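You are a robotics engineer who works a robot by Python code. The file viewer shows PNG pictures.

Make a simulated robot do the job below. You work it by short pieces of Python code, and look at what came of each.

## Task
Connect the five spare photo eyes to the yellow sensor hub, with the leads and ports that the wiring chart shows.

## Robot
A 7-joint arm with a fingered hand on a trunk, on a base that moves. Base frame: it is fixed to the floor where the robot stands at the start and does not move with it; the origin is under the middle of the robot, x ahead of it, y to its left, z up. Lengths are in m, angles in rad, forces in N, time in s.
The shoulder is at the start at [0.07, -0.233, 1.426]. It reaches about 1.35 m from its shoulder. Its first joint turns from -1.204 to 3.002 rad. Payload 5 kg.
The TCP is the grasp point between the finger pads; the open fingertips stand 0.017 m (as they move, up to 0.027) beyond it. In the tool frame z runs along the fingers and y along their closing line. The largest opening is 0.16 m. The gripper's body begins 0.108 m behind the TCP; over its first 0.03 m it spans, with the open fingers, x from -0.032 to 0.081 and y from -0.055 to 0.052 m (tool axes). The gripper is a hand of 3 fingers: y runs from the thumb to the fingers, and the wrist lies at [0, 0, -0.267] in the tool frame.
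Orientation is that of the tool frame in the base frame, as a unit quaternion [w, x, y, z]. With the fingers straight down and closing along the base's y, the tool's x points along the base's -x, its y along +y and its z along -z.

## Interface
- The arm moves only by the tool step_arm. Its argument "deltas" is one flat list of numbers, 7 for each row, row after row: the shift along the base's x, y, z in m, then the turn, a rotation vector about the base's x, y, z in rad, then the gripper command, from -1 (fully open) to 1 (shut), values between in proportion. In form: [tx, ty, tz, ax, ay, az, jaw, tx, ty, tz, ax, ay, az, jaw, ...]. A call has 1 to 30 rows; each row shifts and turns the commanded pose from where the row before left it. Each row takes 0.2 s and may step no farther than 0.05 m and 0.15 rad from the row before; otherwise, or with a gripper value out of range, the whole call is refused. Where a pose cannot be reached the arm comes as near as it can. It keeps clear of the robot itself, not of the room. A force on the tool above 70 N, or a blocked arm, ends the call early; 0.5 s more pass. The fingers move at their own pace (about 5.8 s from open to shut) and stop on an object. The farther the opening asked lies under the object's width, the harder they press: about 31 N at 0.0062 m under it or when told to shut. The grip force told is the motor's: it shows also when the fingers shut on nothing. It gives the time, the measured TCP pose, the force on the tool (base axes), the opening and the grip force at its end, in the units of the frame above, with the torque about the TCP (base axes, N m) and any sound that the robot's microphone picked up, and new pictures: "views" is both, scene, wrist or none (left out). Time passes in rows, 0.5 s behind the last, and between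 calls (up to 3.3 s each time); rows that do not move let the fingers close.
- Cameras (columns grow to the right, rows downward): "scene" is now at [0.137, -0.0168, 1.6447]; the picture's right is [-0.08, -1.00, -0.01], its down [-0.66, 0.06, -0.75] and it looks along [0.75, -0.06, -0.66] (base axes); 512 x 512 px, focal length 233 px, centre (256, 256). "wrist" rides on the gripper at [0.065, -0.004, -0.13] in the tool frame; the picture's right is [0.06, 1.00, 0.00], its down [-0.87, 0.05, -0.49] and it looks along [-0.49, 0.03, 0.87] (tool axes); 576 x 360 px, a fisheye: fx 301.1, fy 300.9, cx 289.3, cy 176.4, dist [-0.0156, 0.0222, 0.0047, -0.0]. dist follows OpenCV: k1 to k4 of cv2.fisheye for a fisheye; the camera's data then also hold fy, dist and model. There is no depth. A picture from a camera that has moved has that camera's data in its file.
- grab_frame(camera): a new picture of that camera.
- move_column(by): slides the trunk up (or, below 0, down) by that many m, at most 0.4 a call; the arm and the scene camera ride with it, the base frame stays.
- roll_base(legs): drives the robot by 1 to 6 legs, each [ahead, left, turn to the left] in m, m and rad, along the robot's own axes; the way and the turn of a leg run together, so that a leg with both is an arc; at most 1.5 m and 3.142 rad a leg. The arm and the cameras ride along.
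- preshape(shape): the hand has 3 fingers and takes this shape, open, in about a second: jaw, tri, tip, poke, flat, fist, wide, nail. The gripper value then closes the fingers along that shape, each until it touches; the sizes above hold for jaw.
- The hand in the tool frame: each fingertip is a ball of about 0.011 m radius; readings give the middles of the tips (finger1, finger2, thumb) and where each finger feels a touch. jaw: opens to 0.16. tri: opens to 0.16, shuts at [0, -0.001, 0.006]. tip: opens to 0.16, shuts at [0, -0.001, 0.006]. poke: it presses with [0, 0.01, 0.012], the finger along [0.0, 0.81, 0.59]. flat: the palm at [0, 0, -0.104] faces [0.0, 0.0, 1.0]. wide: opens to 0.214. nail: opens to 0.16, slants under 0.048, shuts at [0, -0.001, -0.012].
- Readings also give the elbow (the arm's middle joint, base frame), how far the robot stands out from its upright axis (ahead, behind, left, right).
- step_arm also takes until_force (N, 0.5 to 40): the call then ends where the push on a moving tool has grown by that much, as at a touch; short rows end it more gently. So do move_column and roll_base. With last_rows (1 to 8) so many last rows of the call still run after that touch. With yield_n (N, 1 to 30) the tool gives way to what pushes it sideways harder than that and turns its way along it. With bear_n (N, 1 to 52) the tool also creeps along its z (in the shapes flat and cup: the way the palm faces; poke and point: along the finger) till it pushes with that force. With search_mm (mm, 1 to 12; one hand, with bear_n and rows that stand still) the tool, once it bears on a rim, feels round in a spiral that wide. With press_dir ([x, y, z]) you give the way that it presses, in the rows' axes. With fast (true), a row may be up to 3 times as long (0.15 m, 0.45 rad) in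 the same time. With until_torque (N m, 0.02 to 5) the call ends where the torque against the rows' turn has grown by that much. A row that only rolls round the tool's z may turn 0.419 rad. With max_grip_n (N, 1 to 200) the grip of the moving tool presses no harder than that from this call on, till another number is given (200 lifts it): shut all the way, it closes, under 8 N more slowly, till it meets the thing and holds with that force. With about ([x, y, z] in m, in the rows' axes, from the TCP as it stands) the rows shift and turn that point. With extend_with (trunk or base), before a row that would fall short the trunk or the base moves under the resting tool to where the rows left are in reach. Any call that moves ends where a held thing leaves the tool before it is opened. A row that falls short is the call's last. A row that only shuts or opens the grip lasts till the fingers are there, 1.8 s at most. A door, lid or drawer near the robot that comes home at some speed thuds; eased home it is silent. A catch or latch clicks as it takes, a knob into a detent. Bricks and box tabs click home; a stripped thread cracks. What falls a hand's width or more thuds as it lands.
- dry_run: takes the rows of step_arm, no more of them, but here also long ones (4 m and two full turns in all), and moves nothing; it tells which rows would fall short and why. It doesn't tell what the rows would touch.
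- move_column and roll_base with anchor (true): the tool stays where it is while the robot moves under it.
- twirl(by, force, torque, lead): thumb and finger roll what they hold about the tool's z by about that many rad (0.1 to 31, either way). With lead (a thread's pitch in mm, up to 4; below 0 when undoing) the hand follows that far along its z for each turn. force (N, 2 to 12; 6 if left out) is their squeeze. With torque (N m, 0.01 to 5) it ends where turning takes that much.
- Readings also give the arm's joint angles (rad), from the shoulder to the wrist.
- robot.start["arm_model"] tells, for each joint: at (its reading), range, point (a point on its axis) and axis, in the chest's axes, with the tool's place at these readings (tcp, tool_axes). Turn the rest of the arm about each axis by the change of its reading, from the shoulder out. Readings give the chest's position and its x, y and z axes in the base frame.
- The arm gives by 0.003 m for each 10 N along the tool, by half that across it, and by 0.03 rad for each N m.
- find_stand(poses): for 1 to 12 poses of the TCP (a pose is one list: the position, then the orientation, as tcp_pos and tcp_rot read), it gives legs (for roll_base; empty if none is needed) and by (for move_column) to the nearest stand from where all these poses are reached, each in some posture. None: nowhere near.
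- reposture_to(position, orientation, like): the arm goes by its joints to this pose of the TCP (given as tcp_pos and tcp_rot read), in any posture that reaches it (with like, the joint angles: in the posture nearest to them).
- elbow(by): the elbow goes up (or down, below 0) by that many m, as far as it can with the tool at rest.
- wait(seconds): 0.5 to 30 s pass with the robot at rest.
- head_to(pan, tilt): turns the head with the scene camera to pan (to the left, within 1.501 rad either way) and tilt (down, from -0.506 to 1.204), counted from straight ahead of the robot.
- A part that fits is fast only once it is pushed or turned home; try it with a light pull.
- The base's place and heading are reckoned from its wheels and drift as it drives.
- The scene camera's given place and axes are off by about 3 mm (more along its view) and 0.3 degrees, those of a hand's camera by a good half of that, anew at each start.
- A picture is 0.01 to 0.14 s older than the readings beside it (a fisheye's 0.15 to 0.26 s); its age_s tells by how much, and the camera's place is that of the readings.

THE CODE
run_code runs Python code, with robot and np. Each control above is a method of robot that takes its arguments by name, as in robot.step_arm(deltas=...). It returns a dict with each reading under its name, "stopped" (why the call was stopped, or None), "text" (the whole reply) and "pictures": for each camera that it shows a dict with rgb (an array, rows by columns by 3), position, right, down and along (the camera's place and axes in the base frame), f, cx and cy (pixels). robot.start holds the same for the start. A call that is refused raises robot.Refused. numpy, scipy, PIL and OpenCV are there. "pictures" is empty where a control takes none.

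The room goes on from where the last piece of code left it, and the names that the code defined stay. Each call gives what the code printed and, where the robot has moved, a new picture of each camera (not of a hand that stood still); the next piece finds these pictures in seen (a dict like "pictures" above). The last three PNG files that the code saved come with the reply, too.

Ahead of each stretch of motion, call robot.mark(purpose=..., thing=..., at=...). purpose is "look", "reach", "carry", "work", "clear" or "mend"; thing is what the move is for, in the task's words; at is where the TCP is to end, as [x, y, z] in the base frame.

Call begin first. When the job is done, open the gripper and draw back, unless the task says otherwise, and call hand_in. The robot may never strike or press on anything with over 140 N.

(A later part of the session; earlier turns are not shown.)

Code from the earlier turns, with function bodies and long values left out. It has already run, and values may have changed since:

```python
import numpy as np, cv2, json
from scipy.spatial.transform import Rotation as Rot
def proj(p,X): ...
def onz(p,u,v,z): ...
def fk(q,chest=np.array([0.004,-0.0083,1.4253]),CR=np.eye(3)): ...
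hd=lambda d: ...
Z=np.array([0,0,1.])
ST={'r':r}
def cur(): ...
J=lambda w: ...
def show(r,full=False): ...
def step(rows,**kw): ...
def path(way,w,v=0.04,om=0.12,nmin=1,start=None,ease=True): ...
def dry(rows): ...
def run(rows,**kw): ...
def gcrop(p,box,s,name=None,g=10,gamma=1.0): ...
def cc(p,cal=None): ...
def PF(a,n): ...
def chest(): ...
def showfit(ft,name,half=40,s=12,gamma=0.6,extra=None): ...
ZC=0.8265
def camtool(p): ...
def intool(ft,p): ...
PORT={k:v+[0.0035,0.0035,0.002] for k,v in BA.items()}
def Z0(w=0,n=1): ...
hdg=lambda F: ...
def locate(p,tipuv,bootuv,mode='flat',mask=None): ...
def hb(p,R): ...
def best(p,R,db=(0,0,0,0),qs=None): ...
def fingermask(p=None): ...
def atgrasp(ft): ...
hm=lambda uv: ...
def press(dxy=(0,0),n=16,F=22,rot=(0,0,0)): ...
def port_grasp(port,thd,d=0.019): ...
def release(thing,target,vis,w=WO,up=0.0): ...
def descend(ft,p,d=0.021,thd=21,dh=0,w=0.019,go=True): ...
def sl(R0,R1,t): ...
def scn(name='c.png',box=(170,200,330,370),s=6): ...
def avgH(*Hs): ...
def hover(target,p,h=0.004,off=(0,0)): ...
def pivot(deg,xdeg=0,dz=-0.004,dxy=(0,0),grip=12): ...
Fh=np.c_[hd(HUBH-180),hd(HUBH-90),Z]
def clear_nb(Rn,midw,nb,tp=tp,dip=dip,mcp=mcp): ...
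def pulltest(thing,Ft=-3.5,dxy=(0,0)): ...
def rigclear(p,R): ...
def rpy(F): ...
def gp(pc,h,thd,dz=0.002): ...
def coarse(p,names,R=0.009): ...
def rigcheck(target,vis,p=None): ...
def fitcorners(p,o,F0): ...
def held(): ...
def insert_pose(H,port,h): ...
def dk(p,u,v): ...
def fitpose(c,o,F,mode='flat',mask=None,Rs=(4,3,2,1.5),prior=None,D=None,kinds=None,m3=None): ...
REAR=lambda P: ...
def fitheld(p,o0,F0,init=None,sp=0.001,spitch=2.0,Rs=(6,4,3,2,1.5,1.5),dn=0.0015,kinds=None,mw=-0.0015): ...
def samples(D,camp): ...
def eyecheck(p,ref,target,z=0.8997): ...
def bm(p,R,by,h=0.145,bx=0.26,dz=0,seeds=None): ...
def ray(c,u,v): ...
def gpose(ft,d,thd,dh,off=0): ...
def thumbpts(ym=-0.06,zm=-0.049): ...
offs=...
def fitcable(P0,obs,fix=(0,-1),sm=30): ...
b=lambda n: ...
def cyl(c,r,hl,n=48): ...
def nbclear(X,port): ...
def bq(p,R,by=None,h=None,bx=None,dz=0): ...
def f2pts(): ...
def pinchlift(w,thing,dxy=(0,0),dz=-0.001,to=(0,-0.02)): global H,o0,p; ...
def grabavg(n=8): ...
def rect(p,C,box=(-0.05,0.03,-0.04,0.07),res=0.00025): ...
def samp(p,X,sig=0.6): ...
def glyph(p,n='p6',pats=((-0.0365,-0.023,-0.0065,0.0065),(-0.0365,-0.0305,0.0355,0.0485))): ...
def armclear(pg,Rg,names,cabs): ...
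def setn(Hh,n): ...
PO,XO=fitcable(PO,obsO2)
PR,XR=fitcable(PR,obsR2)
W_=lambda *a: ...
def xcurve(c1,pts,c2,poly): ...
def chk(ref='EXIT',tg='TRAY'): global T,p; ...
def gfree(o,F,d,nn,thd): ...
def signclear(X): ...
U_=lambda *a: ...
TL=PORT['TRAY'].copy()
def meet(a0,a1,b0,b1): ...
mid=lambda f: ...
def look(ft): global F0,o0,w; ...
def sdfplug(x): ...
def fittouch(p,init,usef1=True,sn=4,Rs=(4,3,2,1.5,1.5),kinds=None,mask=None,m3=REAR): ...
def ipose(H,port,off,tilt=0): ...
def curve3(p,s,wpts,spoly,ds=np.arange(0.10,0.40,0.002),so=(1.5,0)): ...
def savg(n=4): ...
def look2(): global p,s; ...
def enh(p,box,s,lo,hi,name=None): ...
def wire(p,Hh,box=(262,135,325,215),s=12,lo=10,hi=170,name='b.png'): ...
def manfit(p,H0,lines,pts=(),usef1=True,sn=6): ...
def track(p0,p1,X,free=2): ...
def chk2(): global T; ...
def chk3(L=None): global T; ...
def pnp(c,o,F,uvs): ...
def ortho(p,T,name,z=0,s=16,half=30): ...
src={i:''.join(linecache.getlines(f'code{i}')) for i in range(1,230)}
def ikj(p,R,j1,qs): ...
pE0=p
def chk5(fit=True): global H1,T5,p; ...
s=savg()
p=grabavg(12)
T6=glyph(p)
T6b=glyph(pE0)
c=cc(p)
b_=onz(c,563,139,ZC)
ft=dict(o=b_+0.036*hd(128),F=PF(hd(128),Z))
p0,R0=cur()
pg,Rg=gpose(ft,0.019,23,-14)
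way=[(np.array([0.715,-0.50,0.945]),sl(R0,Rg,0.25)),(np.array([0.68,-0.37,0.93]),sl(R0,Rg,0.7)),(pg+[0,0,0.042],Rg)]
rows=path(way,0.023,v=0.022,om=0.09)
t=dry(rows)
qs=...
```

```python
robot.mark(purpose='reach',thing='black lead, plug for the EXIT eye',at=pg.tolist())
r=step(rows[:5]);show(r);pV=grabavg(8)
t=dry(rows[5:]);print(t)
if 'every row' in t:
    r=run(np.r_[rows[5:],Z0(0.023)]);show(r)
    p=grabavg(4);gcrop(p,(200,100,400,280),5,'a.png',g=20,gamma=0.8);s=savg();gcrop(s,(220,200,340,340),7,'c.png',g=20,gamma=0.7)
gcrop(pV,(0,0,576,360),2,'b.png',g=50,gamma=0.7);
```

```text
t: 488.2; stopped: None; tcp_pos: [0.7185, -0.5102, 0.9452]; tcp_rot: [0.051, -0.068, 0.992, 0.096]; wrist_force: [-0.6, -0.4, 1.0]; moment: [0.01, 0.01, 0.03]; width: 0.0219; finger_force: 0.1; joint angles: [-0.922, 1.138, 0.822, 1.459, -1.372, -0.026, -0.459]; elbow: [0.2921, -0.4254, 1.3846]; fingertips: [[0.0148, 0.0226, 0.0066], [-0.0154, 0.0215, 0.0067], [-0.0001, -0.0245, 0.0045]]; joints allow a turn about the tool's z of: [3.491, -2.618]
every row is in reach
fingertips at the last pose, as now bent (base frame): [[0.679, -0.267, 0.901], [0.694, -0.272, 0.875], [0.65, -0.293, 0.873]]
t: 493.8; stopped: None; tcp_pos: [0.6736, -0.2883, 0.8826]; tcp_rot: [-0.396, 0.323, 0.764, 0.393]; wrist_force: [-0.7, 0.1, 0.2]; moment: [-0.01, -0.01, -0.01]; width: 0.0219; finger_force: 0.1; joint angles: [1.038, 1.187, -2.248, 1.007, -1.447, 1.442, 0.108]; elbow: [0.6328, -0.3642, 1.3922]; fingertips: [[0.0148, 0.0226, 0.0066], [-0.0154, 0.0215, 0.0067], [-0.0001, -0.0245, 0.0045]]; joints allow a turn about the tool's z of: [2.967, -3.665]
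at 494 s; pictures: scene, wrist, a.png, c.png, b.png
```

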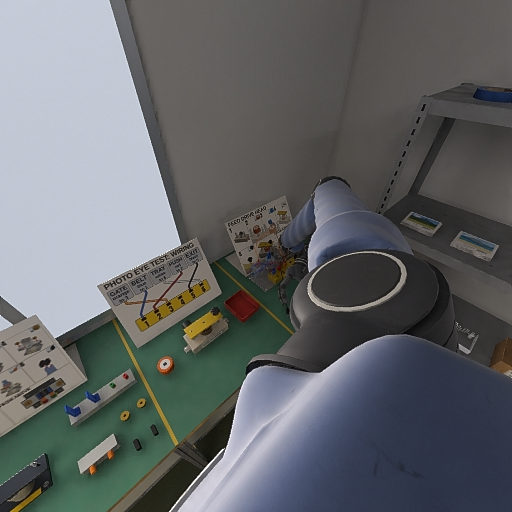

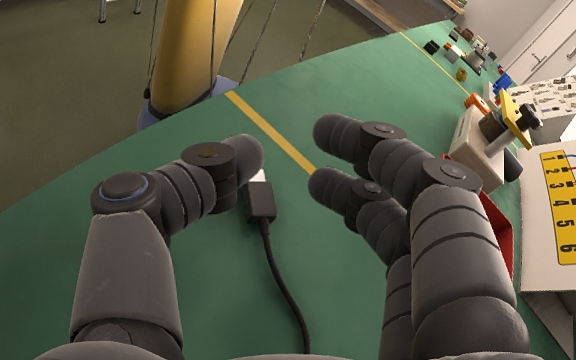

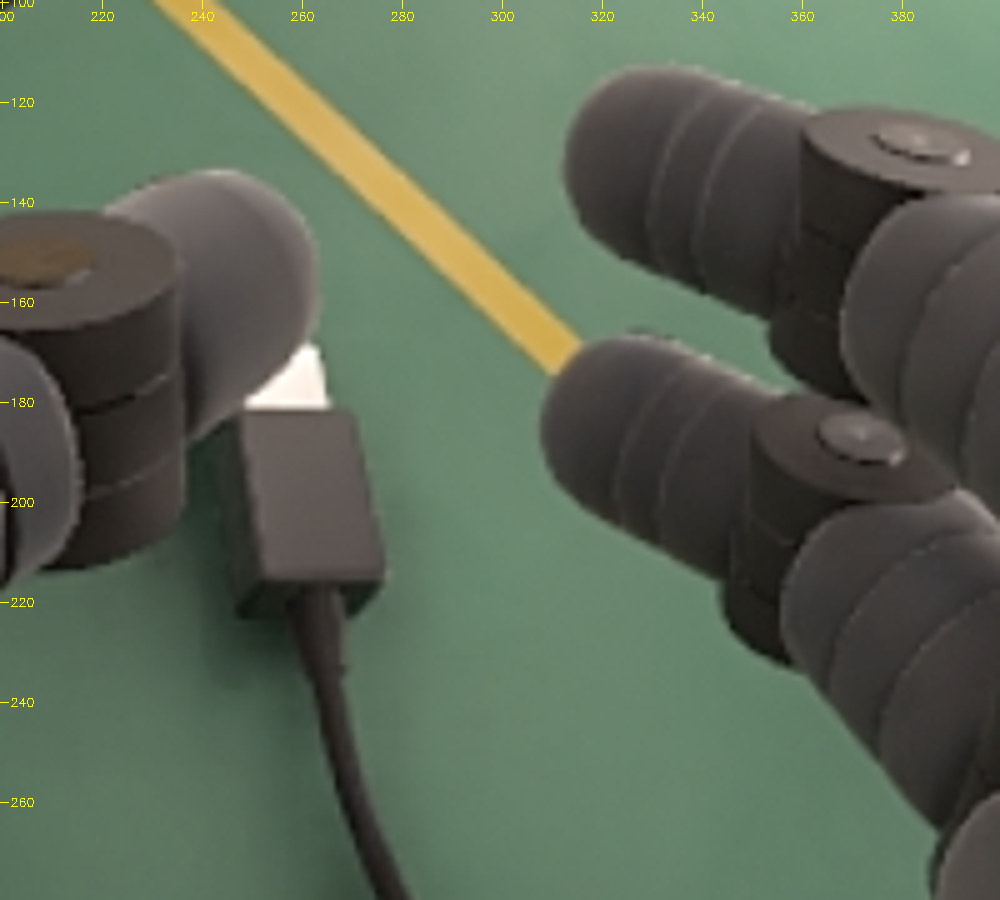

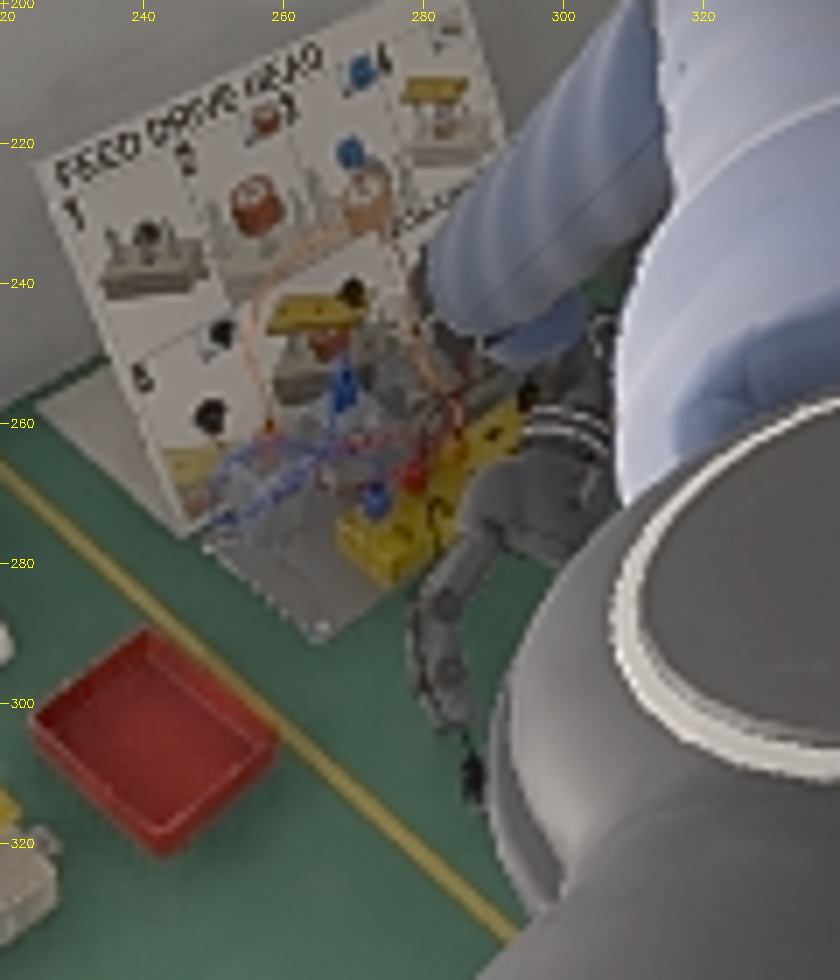

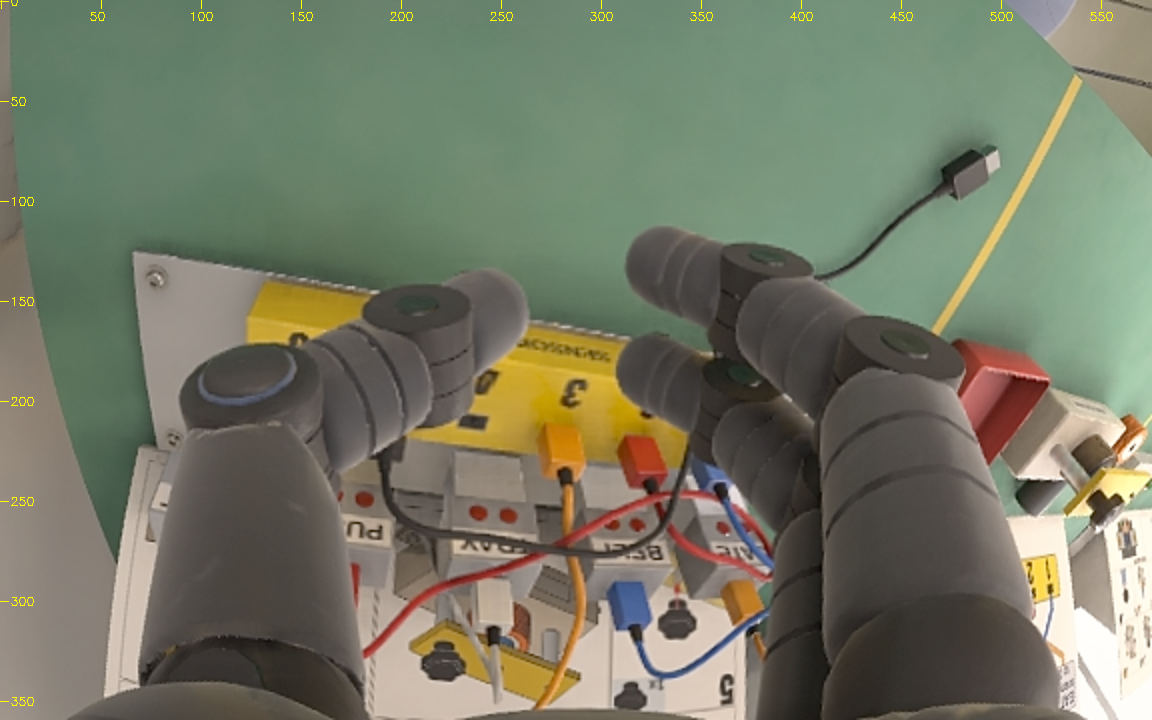

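```python
ft=locate(p,(255,169),(265,234),mask=fingermask());showfit(ft,'b.png')
ft['o']=onz(cc(p),*proj(cc(p),ft['o']),0.8255)
ch,CR=chest()
for th in (21,23):
  for dh in (-10,-14,-17):
    pg,Rg=gpose(ft,0.019,th,dh);rc=rigclear(pg,Rg);k=min(rc,key=rc.get);bb=best(pg,Rg);Jt=fk(bb[0],ch,CR)[2][4:]
    pl=np.array([PORT[n]+[0,0,0.036] for n in ('p1','p2','p3','p5','p6')])
    print(th,dh,k,rc[k],bb[2],(1e3*(np.linalg.norm(Jt[:,None]-pl,axis=2).min(1)-0.05)).round(),((Jt-PORT['p5'])@Fh*1e3).round().tolist())
```

```text
len 0.0472 [ 0.6618 -0.2663  0.8265] 135.4 0.45 | free z [ 0.6617 -0.2643  0.8238] 135.6 0.38
21 -10 wrist -6 0.0 [54. 12. 22.] [[19.0, 134.0, 137.0], [-31.0, 71.0, 89.0], [-63.0, 111.0, 68.0]]
21 -14 wrist 3 0.0 [56. 16. 26.] [[4.0, 118.0, 142.0], [-40.0, 59.0, 83.0], [-70.0, 101.0, 64.0]]
21 -17 wrist 12 0.05 [67. 23. 30.] [[-10.0, 105.0, 150.0], [-48.0, 53.0, 82.0], [-76.0, 96.0, 63.0]]
23 -10 wrist 2 0.0 [59. 15. 21.] [[25.0, 135.0, 142.0], [-27.0, 72.0, 94.0], [-60.0, 111.0, 73.0]]
23 -14 wrist 10 0.05 [69. 26. 32.] [[1.0, 113.0, 155.0], [-44.0, 57.0, 93.0], [-73.0, 99.0, 72.0]]
23 -17 wrist 18 0.12 [72. 27. 34.] [[-4.0, 108.0, 157.0], [-48.0, 57.0, 91.0], [-76.0, 100.0, 70.0]]
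at 494 s; pictures: b.png
```

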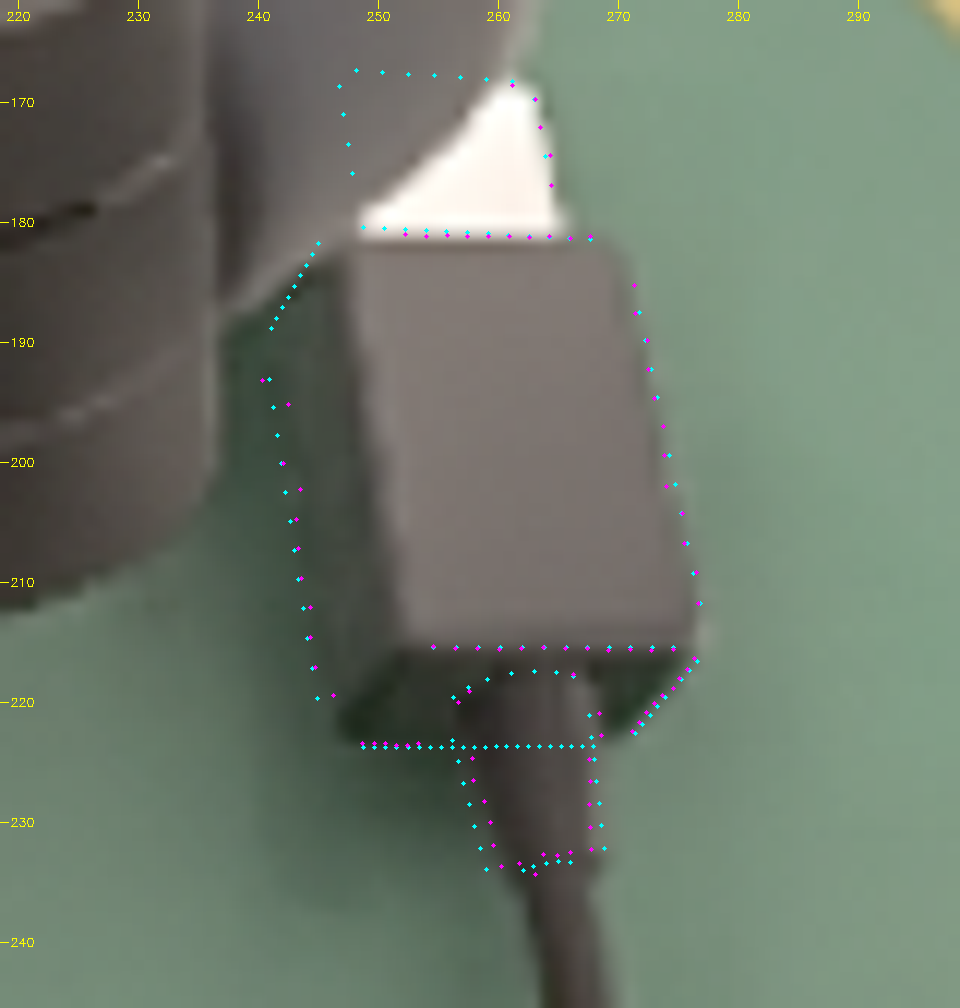

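```python
r=descend(ft,p,d=0.019,thd=24,dh=-14,w=0.023)
if r:
    w,ft,o0,F0=atgrasp(ft);s=savg();gcrop(s,(240,220,330,320),9,'c.png',g=20,gamma=0.7)
```

```text
t: 497.2; stopped: stopped in row 14: the force on the tool changed by as much as was asked; the commanded pose now lies on the row's line, as far along as the tool got; tcp_pos: [0.6725, -0.281, 0.8426]; tcp_rot: [-0.413, 0.278, 0.789, 0.359]; wrist_force: [-0.7, 0.9, 0.2]; moment: [0.04, 0.0, 0.01]; width: 0.0222; finger_force: 0.0; joint angles: [1.096, 1.11, -2.407, 1.014, -1.183, 1.428, 0.281]; elbow: [0.6636, -0.3382, 1.3826]; fingertips: [[0.0148, 0.0226, 0.0066], [-0.0154, 0.0215, 0.0067], [0.0006, -0.0225, 0.0049]]; joints allow a turn about the tool's z of: [2.967, -3.665]; stopped in row 14: the force on the tool changed by as much as was asked; the commanded pose now lies on the row's line, as far along as the tool got
[ 0.6612 -0.2657  0.8248] 136.2 0.47 tips in plug frame [[-9.9, 16.1, 35.7], [-23.6, 22.5, 9.5], [-12.3, -22.9, 9.2]]
at 497 s; pictures: scene, wrist, a.png, c.png
```

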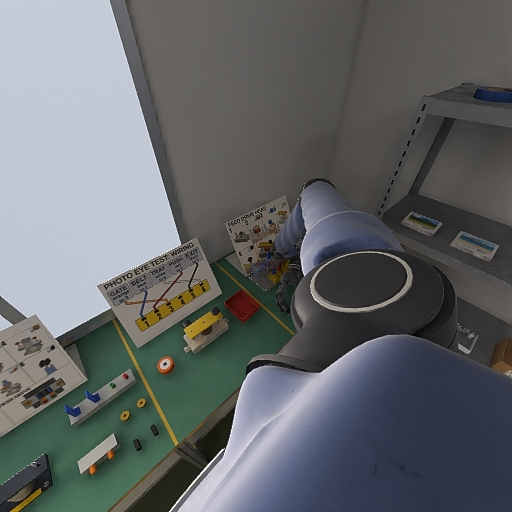

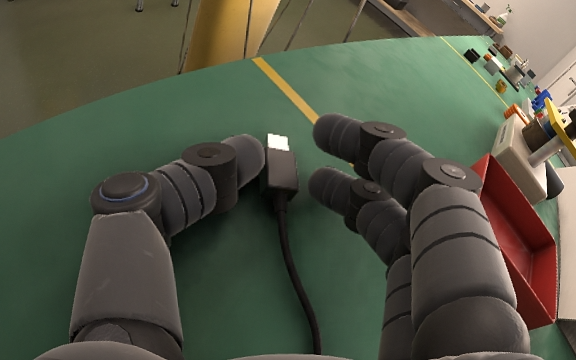

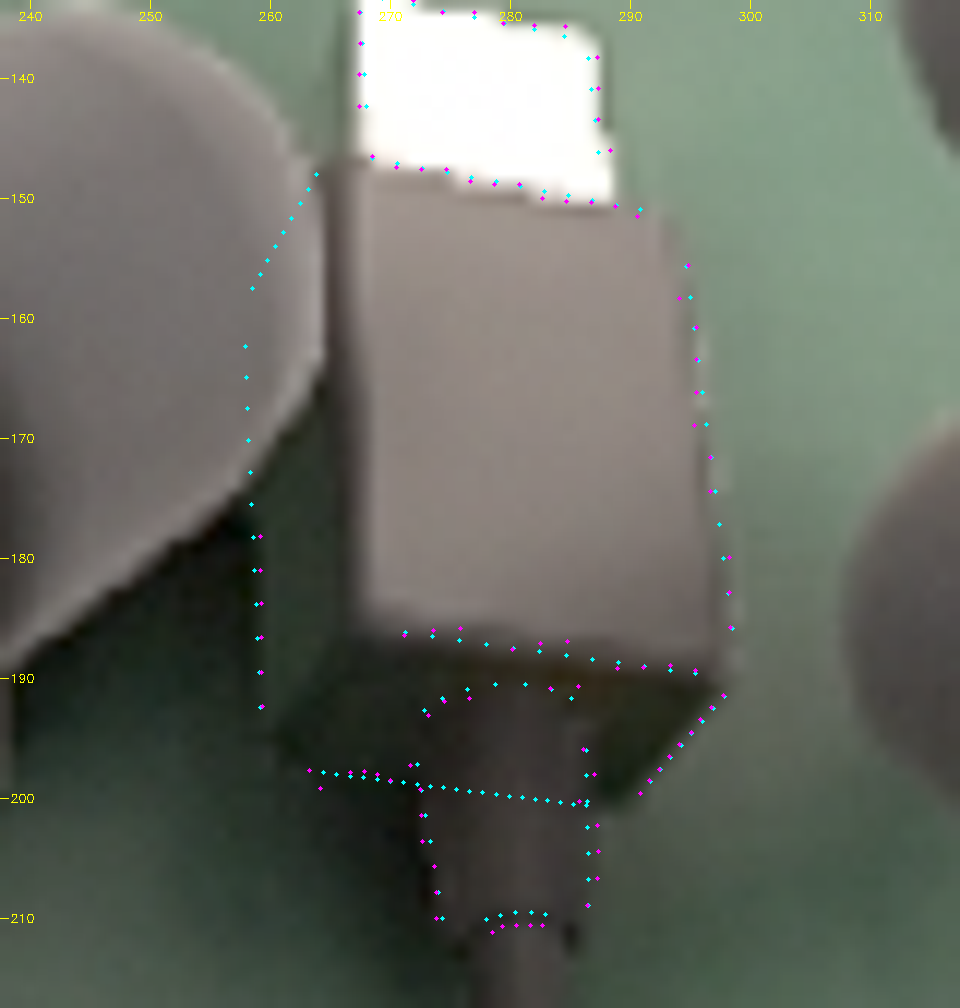

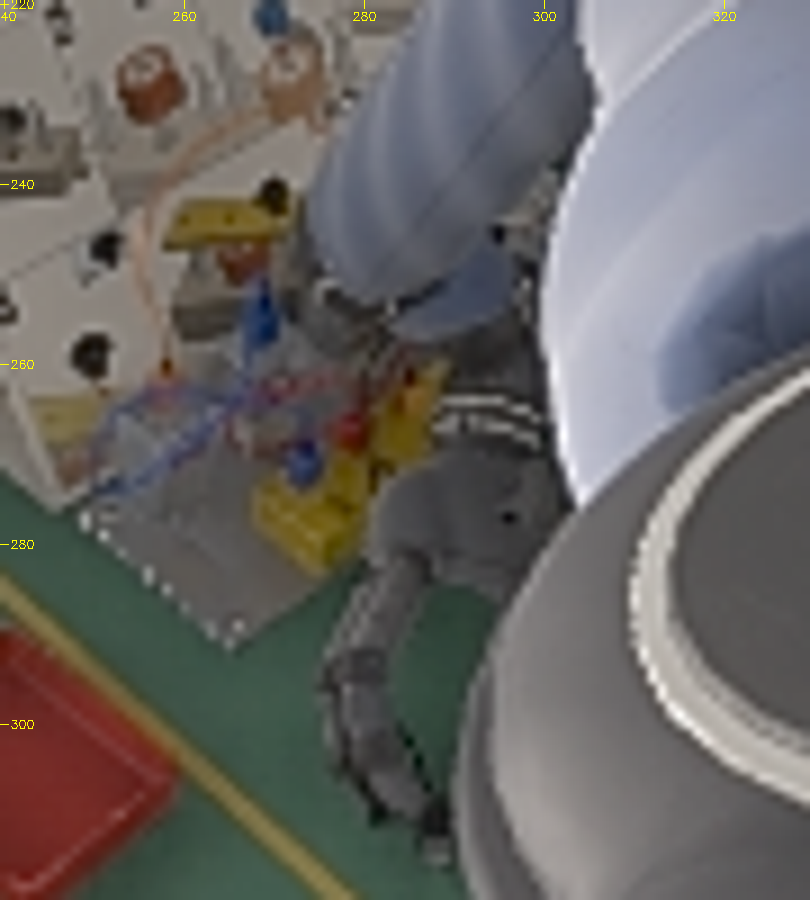

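```python
ft['o']=onz(cc(w),*proj(cc(w),ft['o']),0.8255);o0,F0=intool(ft,w);t0_,R0_=camtool(w);ow,Fw=t0_+R0_@o0,R0_@F0
ab=cur()[1]@np.array(ST['r']['fingertips'][1]);sd=-0.001*Fw[:,1]
r=step([[sd[0],sd[1],-0.0022,0,0,0,J(0.021)],[0,0,0,0,0,0,1],[0,0,-0.0014,*(-0.025*Fw[:,0]),1],[0,0,-0.0014,*(-0.025*Fw[:,0]),1],[0,0,0,0,0,0,1]],about=ab.tolist(),max_grip_n=3);show(r)
p=grabavg(3);t1_,R1_=camtool(p);o0,F0=R1_.T@(ow-t1_),R1_.T@Fw;print((1e3*(np.array(r['fingertips'])-o0)@F0).round(1).tolist())
gcrop(p,(250,130,340,220),10,'a.png',gamma=0.6);
```

```text
t: 499.1; stopped: None; tcp_pos: [0.6697, -0.283, 0.839]; tcp_rot: [-0.41, 0.267, 0.786, 0.378]; wrist_force: [-3.8, -3.2, 18.0]; moment: [0.02, 0.31, 0.04]; width: 0.0095; finger_force: 3.2; joint angles: [1.082, 1.091, -2.445, 0.99, -1.141, 1.491, 0.255]; elbow: [0.6704, -0.3361, 1.3772]; fingertips: [[0.015, 0.0083, 0.0061], [-0.0146, 0.0181, 0.0069], [-0.0001, -0.0158, 0.0033]]; touch: [None, [-0.0145, 0.0126, 0.0101], [-0.0059, -0.0164, 0.0144]]; joints allow a turn about the tool's z of: [3.142, -3.665]
[[-6.8, -1.2, 28.1], [-20.7, 16.3, 6.4], [-12.9, -19.9, 7.4]]
at 499 s; pictures: scene, wrist, a.png
```

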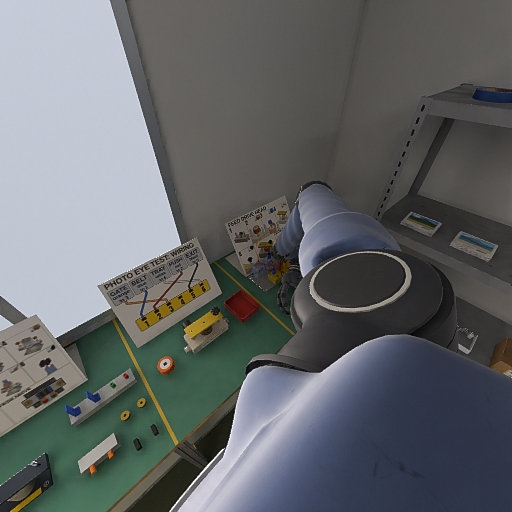

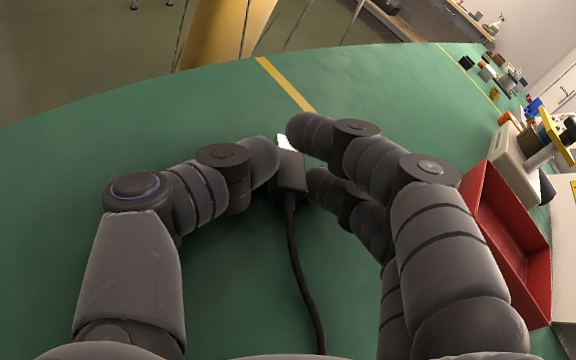

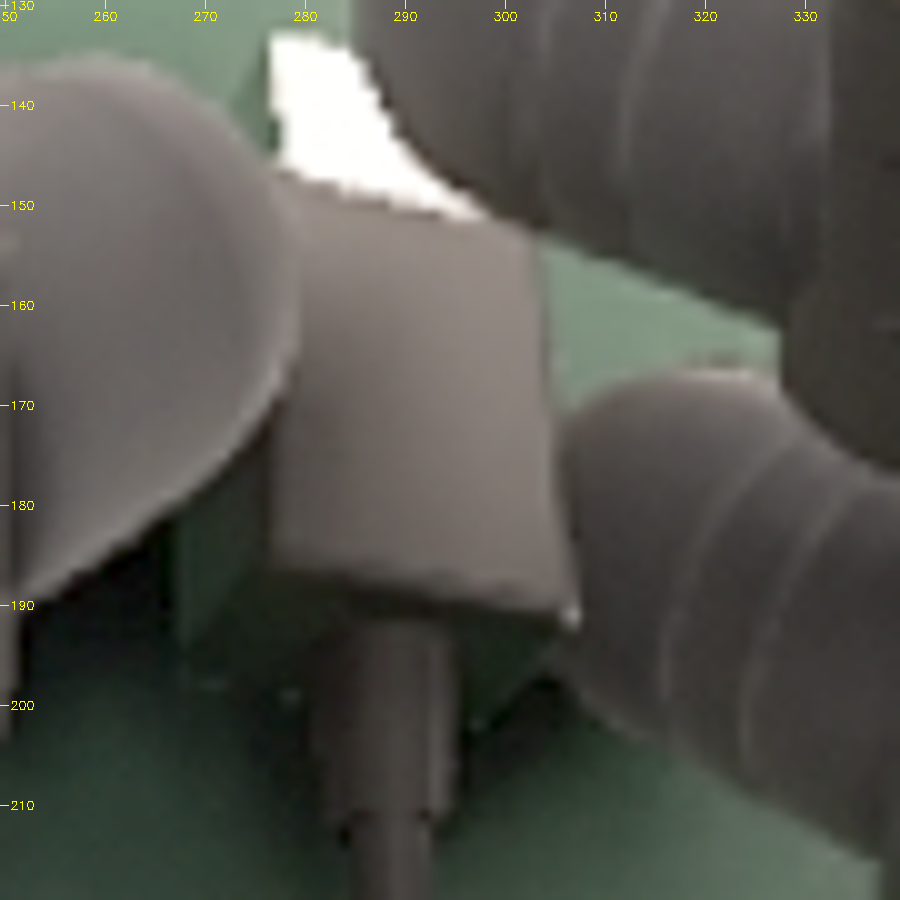

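```python
f=fitpose(cc(p),ow,Fw,'flatz',Rs=(5,3,2,1.5),mask=fingermask());o0,F0=intool(f,p);print(f['o'],hdg(f['F']),f['rms'])
r=step([[0,0,0.0005,0,0,0,1],[0,0,0,0,0,0,1],[0,0,0,0,0,0,1]],max_grip_n=200);show(r)
if held():
    to=(-0.008,-0.008);robot.mark(purpose='carry',thing='black lead, plug for the EXIT eye',at=(cur()[0]+[to[0],to[1],0.04]).tolist())
    r=step([[k*to[0],k*to[1],z,0,0,0,1] for k,z in ((0,0.008),(0.1,0.01),(0.4,0.012),(0.5,0.012),(0,0))]);show(r)
    p=grabavg(6);gcrop(p,(250,130,340,220),10,'a.png',gamma=0.6)
    H=fittouch(p,(o0+F0[:,1]*0.001,F0),usef1=False,sn=10,Rs=(5,4,3,2,1.5,1.5));showfit(H,'b.png');print(np.degrees(Rot.from_matrix(F0.T@H['F']).as_rotvec()))
```

```text
[ 0.6622 -0.2657  0.8259] 134.2077372005704 0.33
t: 499.9; stopped: None; tcp_pos: [0.6698, -0.2826, 0.8385]; tcp_rot: [-0.406, 0.262, 0.789, 0.381]; wrist_force: [-4.8, -2.7, 12.5]; moment: [0.25, -0.13, 0.04]; width: 0.0077; finger_force: 31.4; joint angles: [1.08, 1.096, -2.435, 0.993, -1.138, 1.484, 0.248]; elbow: [0.667, -0.3341, 1.3753]; mean force: [-3.68, -1.38, 12.65]; fingertips: [[0.0154, -0.0014, 0.0008], [-0.0147, 0.0178, 0.0058], [-0.0001, -0.012, 0.003]]; touch: [None, [-0.0165, 0.0141, 0.0097], [-0.0018, -0.0047, 0.0039]]; joints allow a turn about the tool's z of: [3.142, -3.665]
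t: 501.7; stopped: None; tcp_pos: [0.6632, -0.2893, 0.8792]; tcp_rot: [-0.405, 0.264, 0.789, 0.378]; wrist_force: [0.7, 0.2, 0.7]; moment: [0.0, 0.01, 0.01]; width: 0.0067; finger_force: 13.8; joint angles: [1.199, 1.168, -2.484, 1.093, -1.197, 1.426, 0.23]; elbow: [0.6519, -0.3582, 1.4177]; fingertips: [[0.0145, 0.0002, 0.0018], [-0.0147, 0.0193, 0.0074], [0.0002, -0.0129, 0.0027]]; touch: [None, [-0.0126, 0.0102, 0.0047], [-0.0017, -0.0047, 0.0051]]; joints allow a turn about the tool's z of: [2.967, -3.316]
rms 0.3 55 prior [ 0.2  0.4 -0.3  0.   0. ] theta 28.2 tip [ 2.  -0.4 30.5]
 tips [[-7.5, -11.4, 21.6], [-17.5, 17.6, 4.2], [-12.5, -17.8, 4.0]] touch [[-18.3, 8.0, 2.9], [-11.8, -9.1, 5.1]]
[-3.8452 -2.1083  1.0377]
at 502 s; pictures: scene, wrist, a.png, b.png
```

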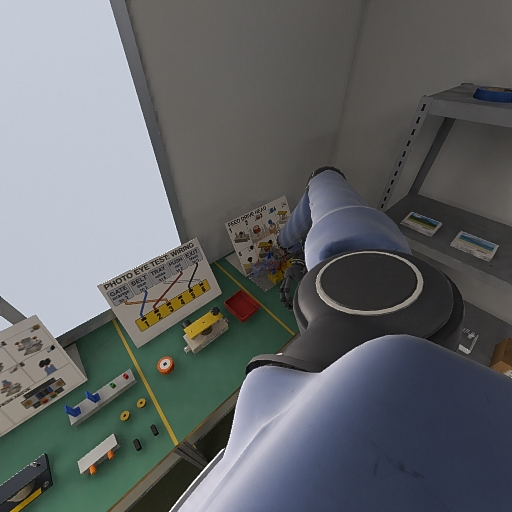

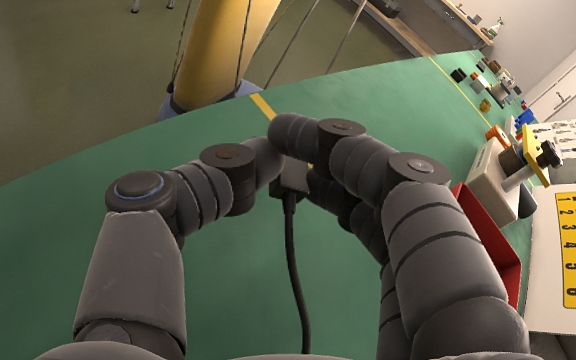

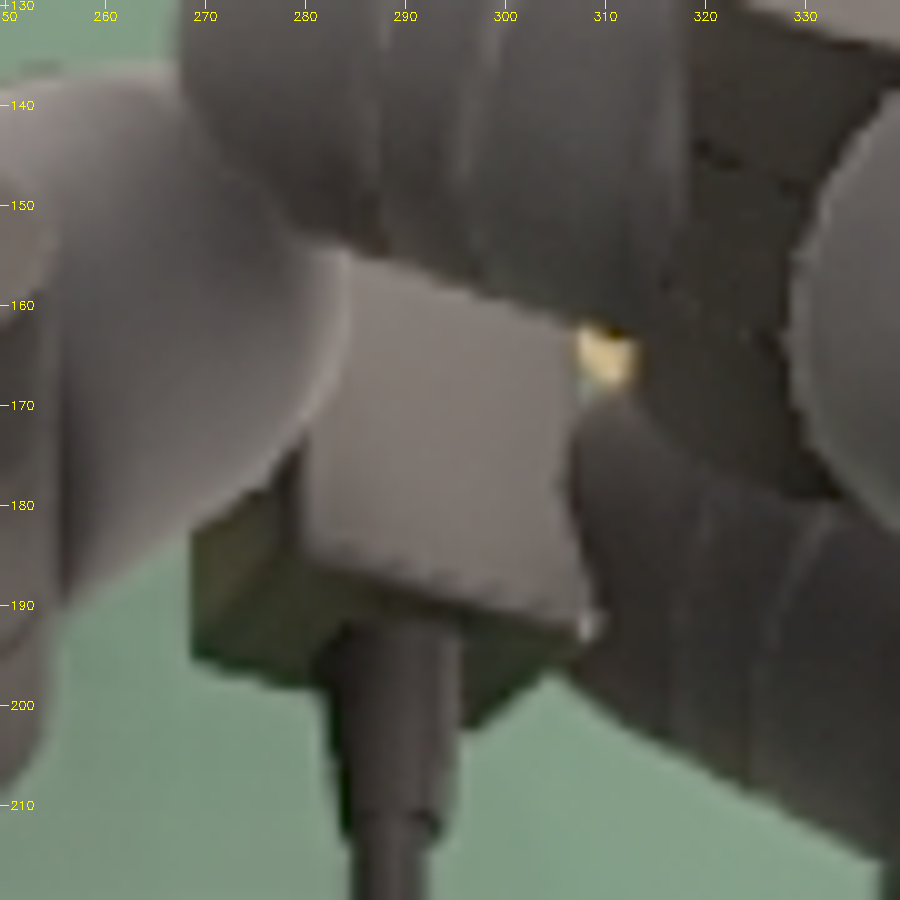

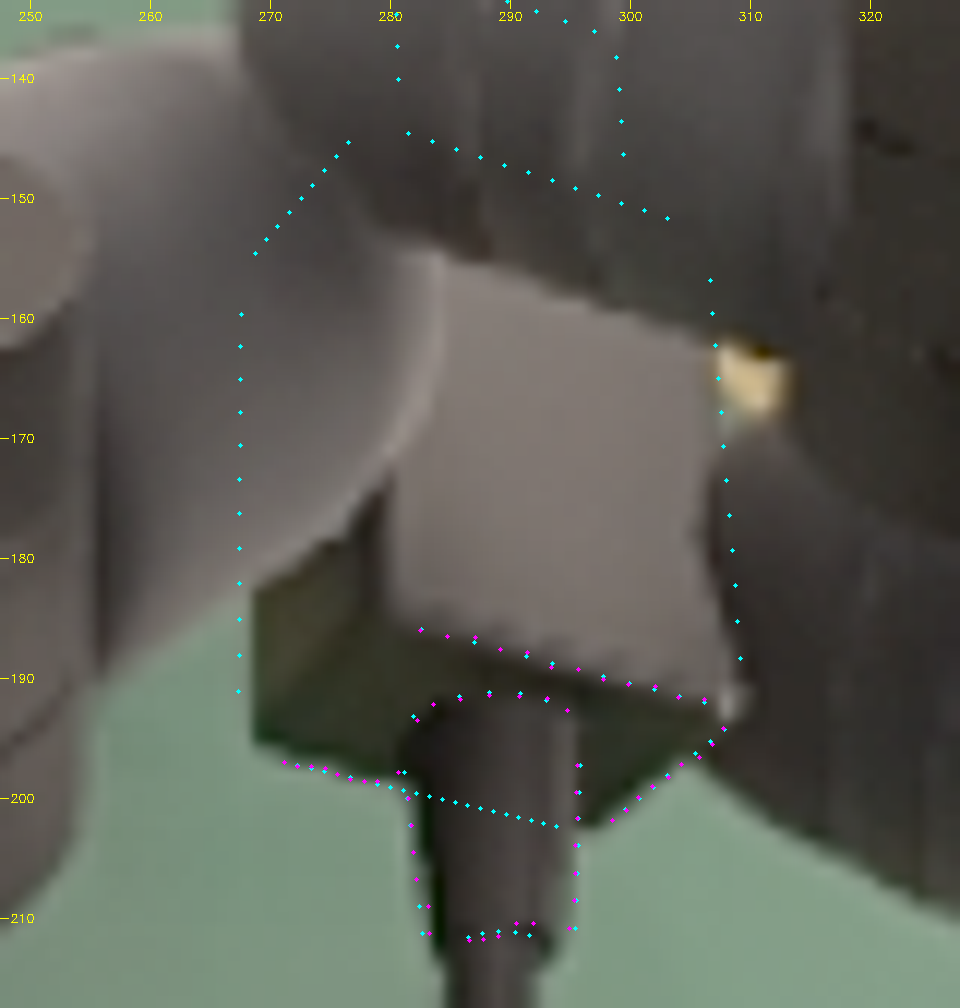

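```python
H=setn(H,0.005);EX=PORT['EXIT'].copy();EX[2]=0.8997;print(EX)
p0,R0=camtool(p);pi_,Ri=ipose(H,EX,(0,0,0),3);print((Fh.T@Ri).round(2))
W_=lambda *a:pi_+Fh@np.array(a)/1e3
way=[(np.array([0.655,-0.35,0.97]),sl(R0,Ri,0.2)),(np.array([0.70,-0.49,1.09]),sl(R0,Ri,0.6)),(W_(-50,45,190),sl(R0,Ri,0.93)),(W_(22,14,160),Ri),(W_(32,8,95),Ri)]
rows=path(way,0,v=0.022,om=0.09);t=dry(rows);print(len(rows),t);print(dry(path(way+[(W_(0,0,-12),Ri)],0)))
qs=None;ch,CR=chest()
for a,B in way+[(pi_,Ri)]:
    bb=best(a,B,qs=qs);qs=bb[0];print(bb,fk(qs,ch,CR)[2][4:].round(2).tolist())
rk=[onz(s,378,224,z) for z in (0.75,0.85,0.95)];print(rk)
```

```text
[ 0.8901 -0.6553  0.8997]
[[-0.83 -0.43  0.35]
 [-0.36  0.9   0.26]
 [-0.42  0.09 -0.9 ]]
29 would fall short: row 7, 8, 9, 10, 11, 12, 13 (row 7: joint 3, 5 at its end (1 is at the shoulder); short by 0.007 m and 0.017 rad; another posture of the arm reaches the last pose; with extend_with the robot looks for a place from which the rows are in reach)
fingertips at the last pose, as now bent (base frame): [[0.9, -0.662, 1.015], [0.921, -0.636, 1.025], [0.917, -0.67, 1.019]]
would fall short: row 5, 6, 7, 8, 9, 10 (row 5: joint 3, 5 at its end (1 is at the shoulder); short by 0.034 m and 0.105 rad; another posture of the arm reaches the last pose; with extend_with the robot looks for a place from which the rows are in reach)
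fingertips at the last pose, as now bent (base frame): [[0.867, -0.666, 0.908], [0.889, -0.64, 0.918], [0.885, -0.674, 0.912]]
(array([ 1.41,  1.49, -2.22,  1.28, -1.47,  0.94,  0.04]), 0.001, 0.0, array([ 0.52, -0.43,  1.5 ])) [[0.82, -0.52, 1.21], [0.76, -0.53, 1.14], [0.74, -0.5, 1.1]]
(array([ 0.07,  1.95, -1.01,  1.52, -0.73,  0.87,  0.08]), 0.0, 0.61, array([ 0.45, -0.42,  1.71])) [[0.72, -0.56, 1.42], [0.72, -0.6, 1.33], [0.71, -0.58, 1.28]]
(array([ 0.35,  1.86, -1.07,  1.3 , -0.62,  0.72, -0.25]), 0.0, 0.7, array([ 0.42, -0.43,  1.66])) [[0.73, -0.63, 1.45], [0.76, -0.68, 1.37], [0.77, -0.66, 1.32]]
(array([ 0.13,  1.74, -0.81,  1.1 , -0.59,  0.73, -0.36]), 0.0, 0.83, array([ 0.47, -0.44,  1.6 ])) [[0.78, -0.66, 1.42], [0.81, -0.71, 1.34], [0.83, -0.7, 1.29]]
(array([ 0.22,  1.57, -0.74,  0.93, -0.82,  0.65, -0.59]), 0.0, 0.65, array([ 0.48, -0.44,  1.51])) [[0.8, -0.68, 1.35], [0.81, -0.72, 1.27], [0.83, -0.7, 1.22]]
(array([ 0.25,  1.51, -0.96,  0.89, -0.59,  0.7 , -0.5 ]), 0.0, 0.86, array([ 0.49, -0.44,  1.48])) [[0.76, -0.68, 1.26], [0.78, -0.72, 1.18], [0.8, -0.71, 1.13]]
[array([ 0.627, -1.359,  0.75 ]), array([ 0.6014, -1.1962,  0.85  ]), array([ 0.5757, -1.0335,  0.95  ])]
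at 502 s; pictures: scene, wrist
```

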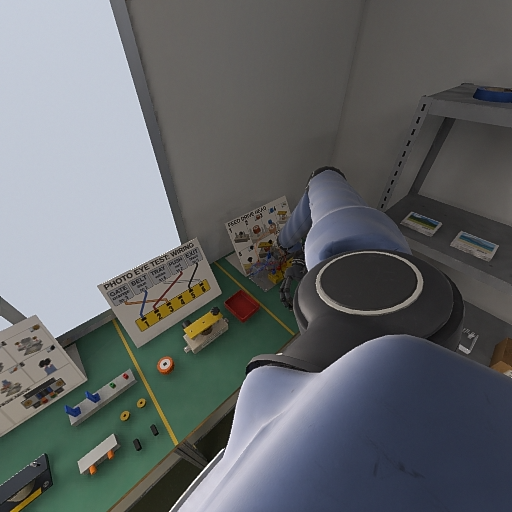

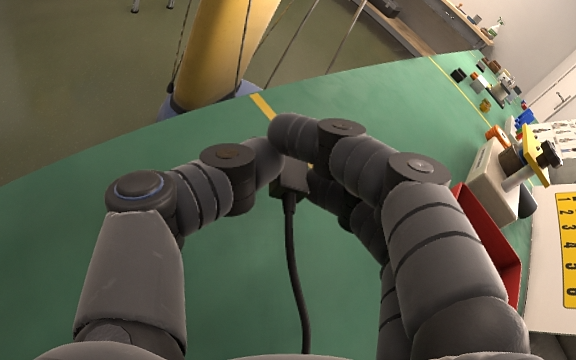

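```python
opts=[]
for w1,s1,w2,s2 in [((0.68,-0.37,0.945),0.22,(0.72,-0.50,1.04),0.6),((0.67,-0.39,0.94),0.25,(0.70,-0.54,1.04),0.65),((0.69,-0.36,0.95),0.25,(0.73,-0.48,1.06),0.65),((0.68,-0.35,0.95),0.35,(0.71,-0.49,1.07),0.75),((0.70,-0.36,0.945),0.22,(0.745,-0.47,1.04),0.6)]:
    way=[(np.array(w1),sl(R0,Ri,s1)),(np.array(w2),sl(R0,Ri,s2)),(W_(-55,45,185),sl(R0,Ri,0.95)),(W_(22,14,160),Ri),(W_(32,8,95),Ri)]
    rows=path(way,0,v=0.022,om=0.09);t=dry(rows);print(len(rows),t[:150]);opts.append((way,rows))
```

```text
28 every row is in reach
fingertips at the last pose, as now bent (base frame): [[0.9, -0.661, 1.015], [0.921, -0.635, 1.025], [0.917, -0.669, 1.019]]
29 every row is in reach
fingertips at the last pose, as now bent (base frame): [[0.9, -0.661, 1.015], [0.922, -0.635, 1.025], [0.917, -0.669, 1.019]]
28 every row is in reach
fingertips at the last pose, as now bent (base frame): [[0.899, -0.661, 1.015], [0.921, -0.635, 1.025], [0.917, -0.669, 1.019]]
30 every row is in reach
fingertips at the last pose, as now bent (base frame): [[0.9, -0.662, 1.015], [0.921, -0.636, 1.025], [0.917, -0.67, 1.019]]
28 every row is in reach
fingertips at the last pose, as now bent (base frame): [[0.9, -0.661, 1.015], [0.921, -0.635, 1.025], [0.917, -0.669, 1.019]]
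at 502 s; pictures: scene, wrist
```

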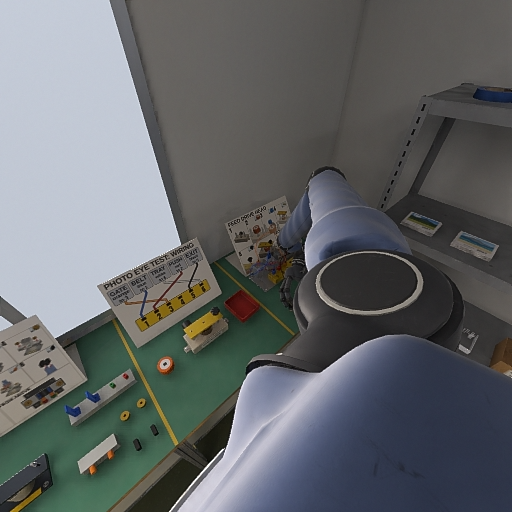

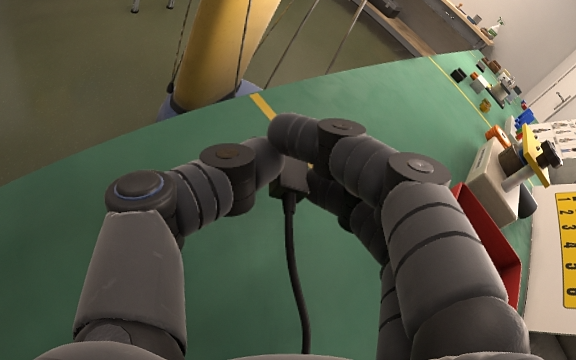

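```python
way=opts[3][0][:4];rows=path(way,0,v=0.022,om=0.09);t=dry(rows);print(t)
if 'every row' in t:
    robot.mark(purpose='carry',thing='black lead, plug for the EXIT eye',at=W_(0,0,4).tolist())
    r=run(np.r_[rows,Z0()]);show(r)
def look3():
    global p,s
    p=grabavg(4);gcrop(p,(0,0,576,360),2,'b.png',g=50,gamma=0.7)
    s=savg();u,v=np.round(proj(s,PORT['PUSH'])).astype(int);gcrop(s,(u-55,v-55,u+45,v+45),9,'c.png',gamma=0.7)
look3()
```

```text
every row is in reach
fingertips at the last pose, as now bent (base frame): [[0.891, -0.655, 1.08], [0.912, -0.629, 1.09], [0.908, -0.662, 1.084]]
t: 508.4; stopped: None; tcp_pos: [0.9017, -0.6507, 1.0879]; tcp_rot: [0.206, -0.155, 0.963, 0.081]; wrist_force: [-0.8, 0.3, -0.4]; moment: [0.01, 0.03, 0.04]; width: 0.004; finger_force: 13.6; joint angles: [1.347, 1.656, -1.681, 1.042, -0.998, 0.534, -0.656]; elbow: [0.437, -0.4459, 1.5336]; fingertips: [[0.0153, -0.0009, 0.0027], [-0.0147, 0.0193, 0.0074], [-0.0004, -0.0137, 0.0042]]; touch: [None, [-0.0116, 0.0107, 0.0063], [-0.0022, -0.0049, 0.0066]]; joints allow a turn about the tool's z of: [3.665, -2.269]
at 508 s; pictures: scene, wrist, b.png, c.png
```

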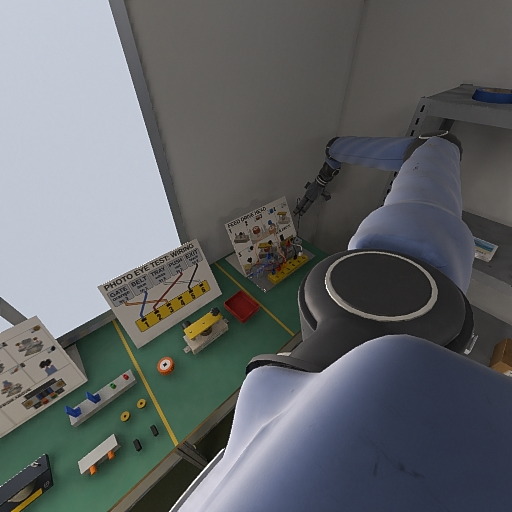

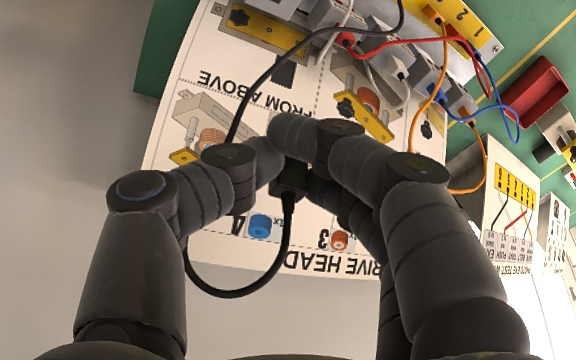

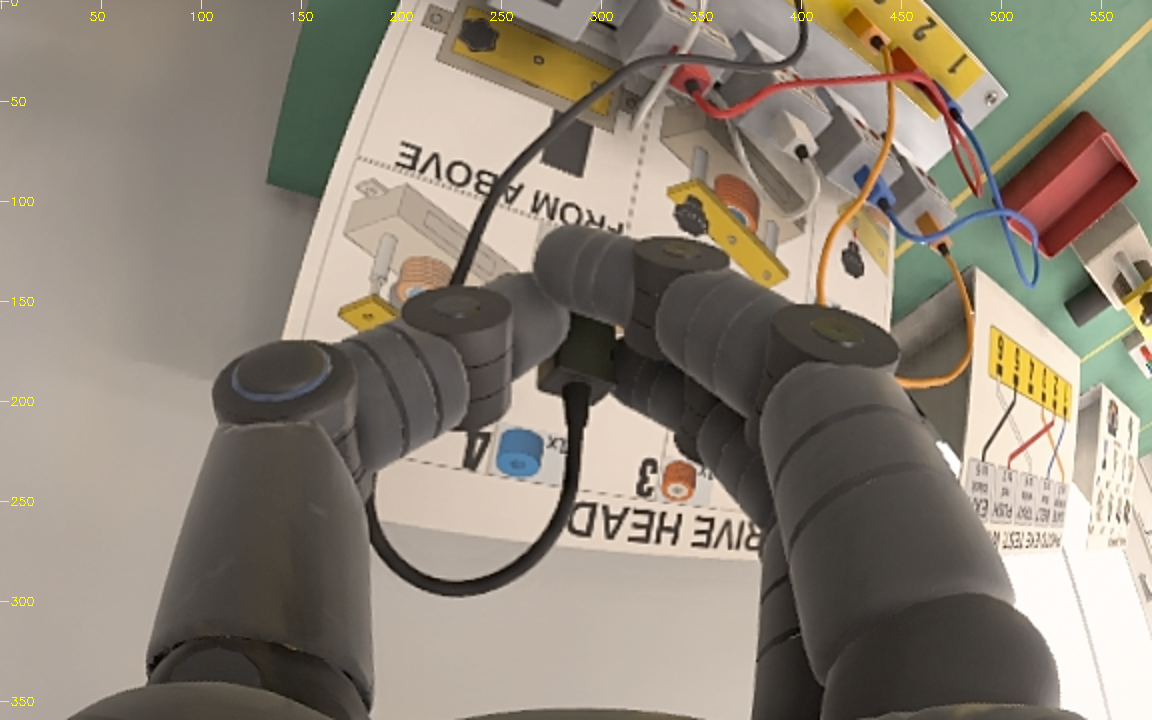

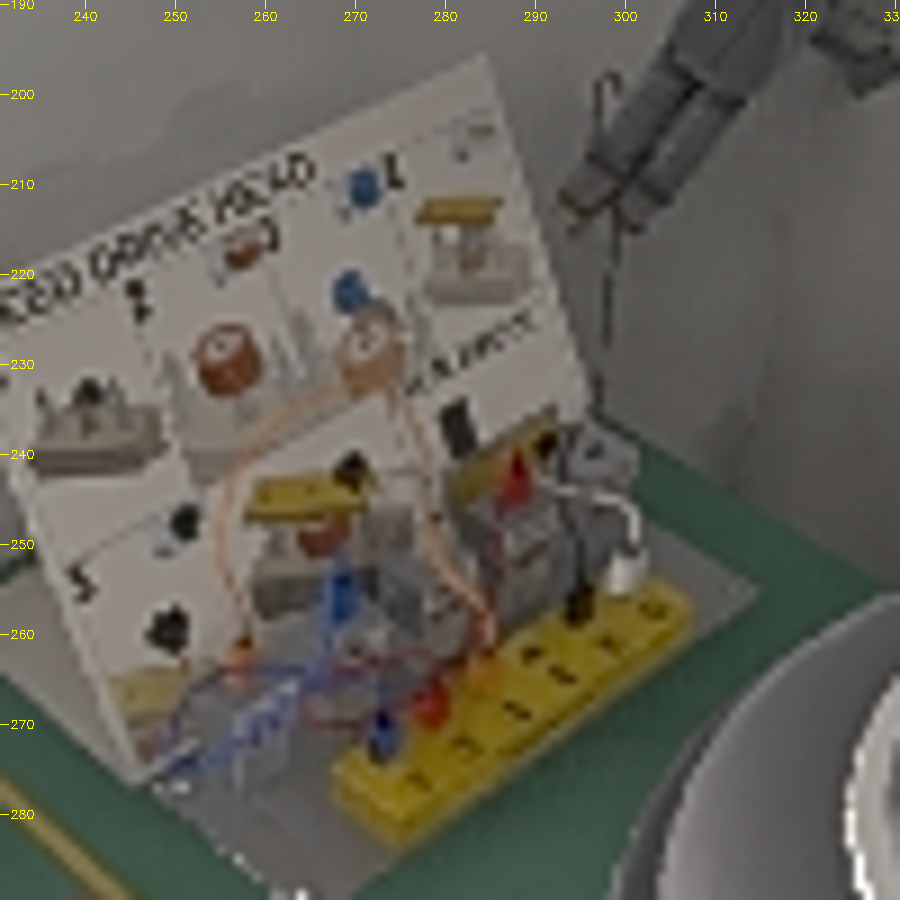

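```python
TL0=TL;TL=EX
curve3(p,s,[(401,3),(398,26),(380,32),(350,30),(320,33),(290,52),(260,78),(240,108),(228,140),(186,250),(200,283),(228,293),(262,283),(283,250)],[(295,254),(294.3,248),(293,243),(293.3,238),(297,234),(298.2,226),(299,215),(299.3,200),(298.5,197.5),(297,199.5),(297,204)],so=offs)
```

```text
(401, 3) [([-64.0, 92.0, 28.0], 0.1)]
(398, 26) [([-57.0, 62.0, 97.0], 1.9), ([-49.0, 89.0, 54.0], 0.1)]
(380, 32) [([-45.0, 56.0, 94.0], 0.5), ([-37.0, 75.0, 62.0], 0.1)]
(350, 30) [([-33.0, 40.0, 88.0], 0.4), ([-32.0, 41.0, 85.0], 0.1), ([-30.0, 44.0, 79.0], 0.4), ([-29.0, 47.0, 74.0], 0.3), ([-27.0, 49.0, 69.0], 0.2), ([-26.0, 52.0, 64.0], 0.1), ([-24.0, 54.0, 59.0], 0.1), ([-22.0, 57.0, 54.0], 0.2)]
(320, 33) [([-20.0, 23.0, 87.0], 0.2), ([-3.0, 42.0, 42.0], 1.5)]
(290, 52) [([-6.0, 6.0, 107.0], 0.1)]
(260, 78) [([6.0, -9.0, 131.0], 0.3)]
(240, 108) [([16.0, -17.0, 151.0], 0.3)]
(228, 140) [([22.0, -20.0, 172.0], 0.2)]
(186, 250) [([38.0, -31.0, 228.0], 0.1), ([51.0, -29.0, 223.0], 0.0)]
(200, 283) [([39.0, -24.0, 242.0], 0.0)]
(228, 293) [([33.0, -13.0, 247.0], 0.1)]
(262, 283) [([17.0, -4.0, 245.0], 0.1), ([28.0, 1.0, 242.0], 0.1)]
(283, 250) [([10.0, 2.0, 232.0], 0.4), ([19.0, 8.0, 228.0], 0.1)]
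at 508 s; pictures: none, as the robot has not moved
```

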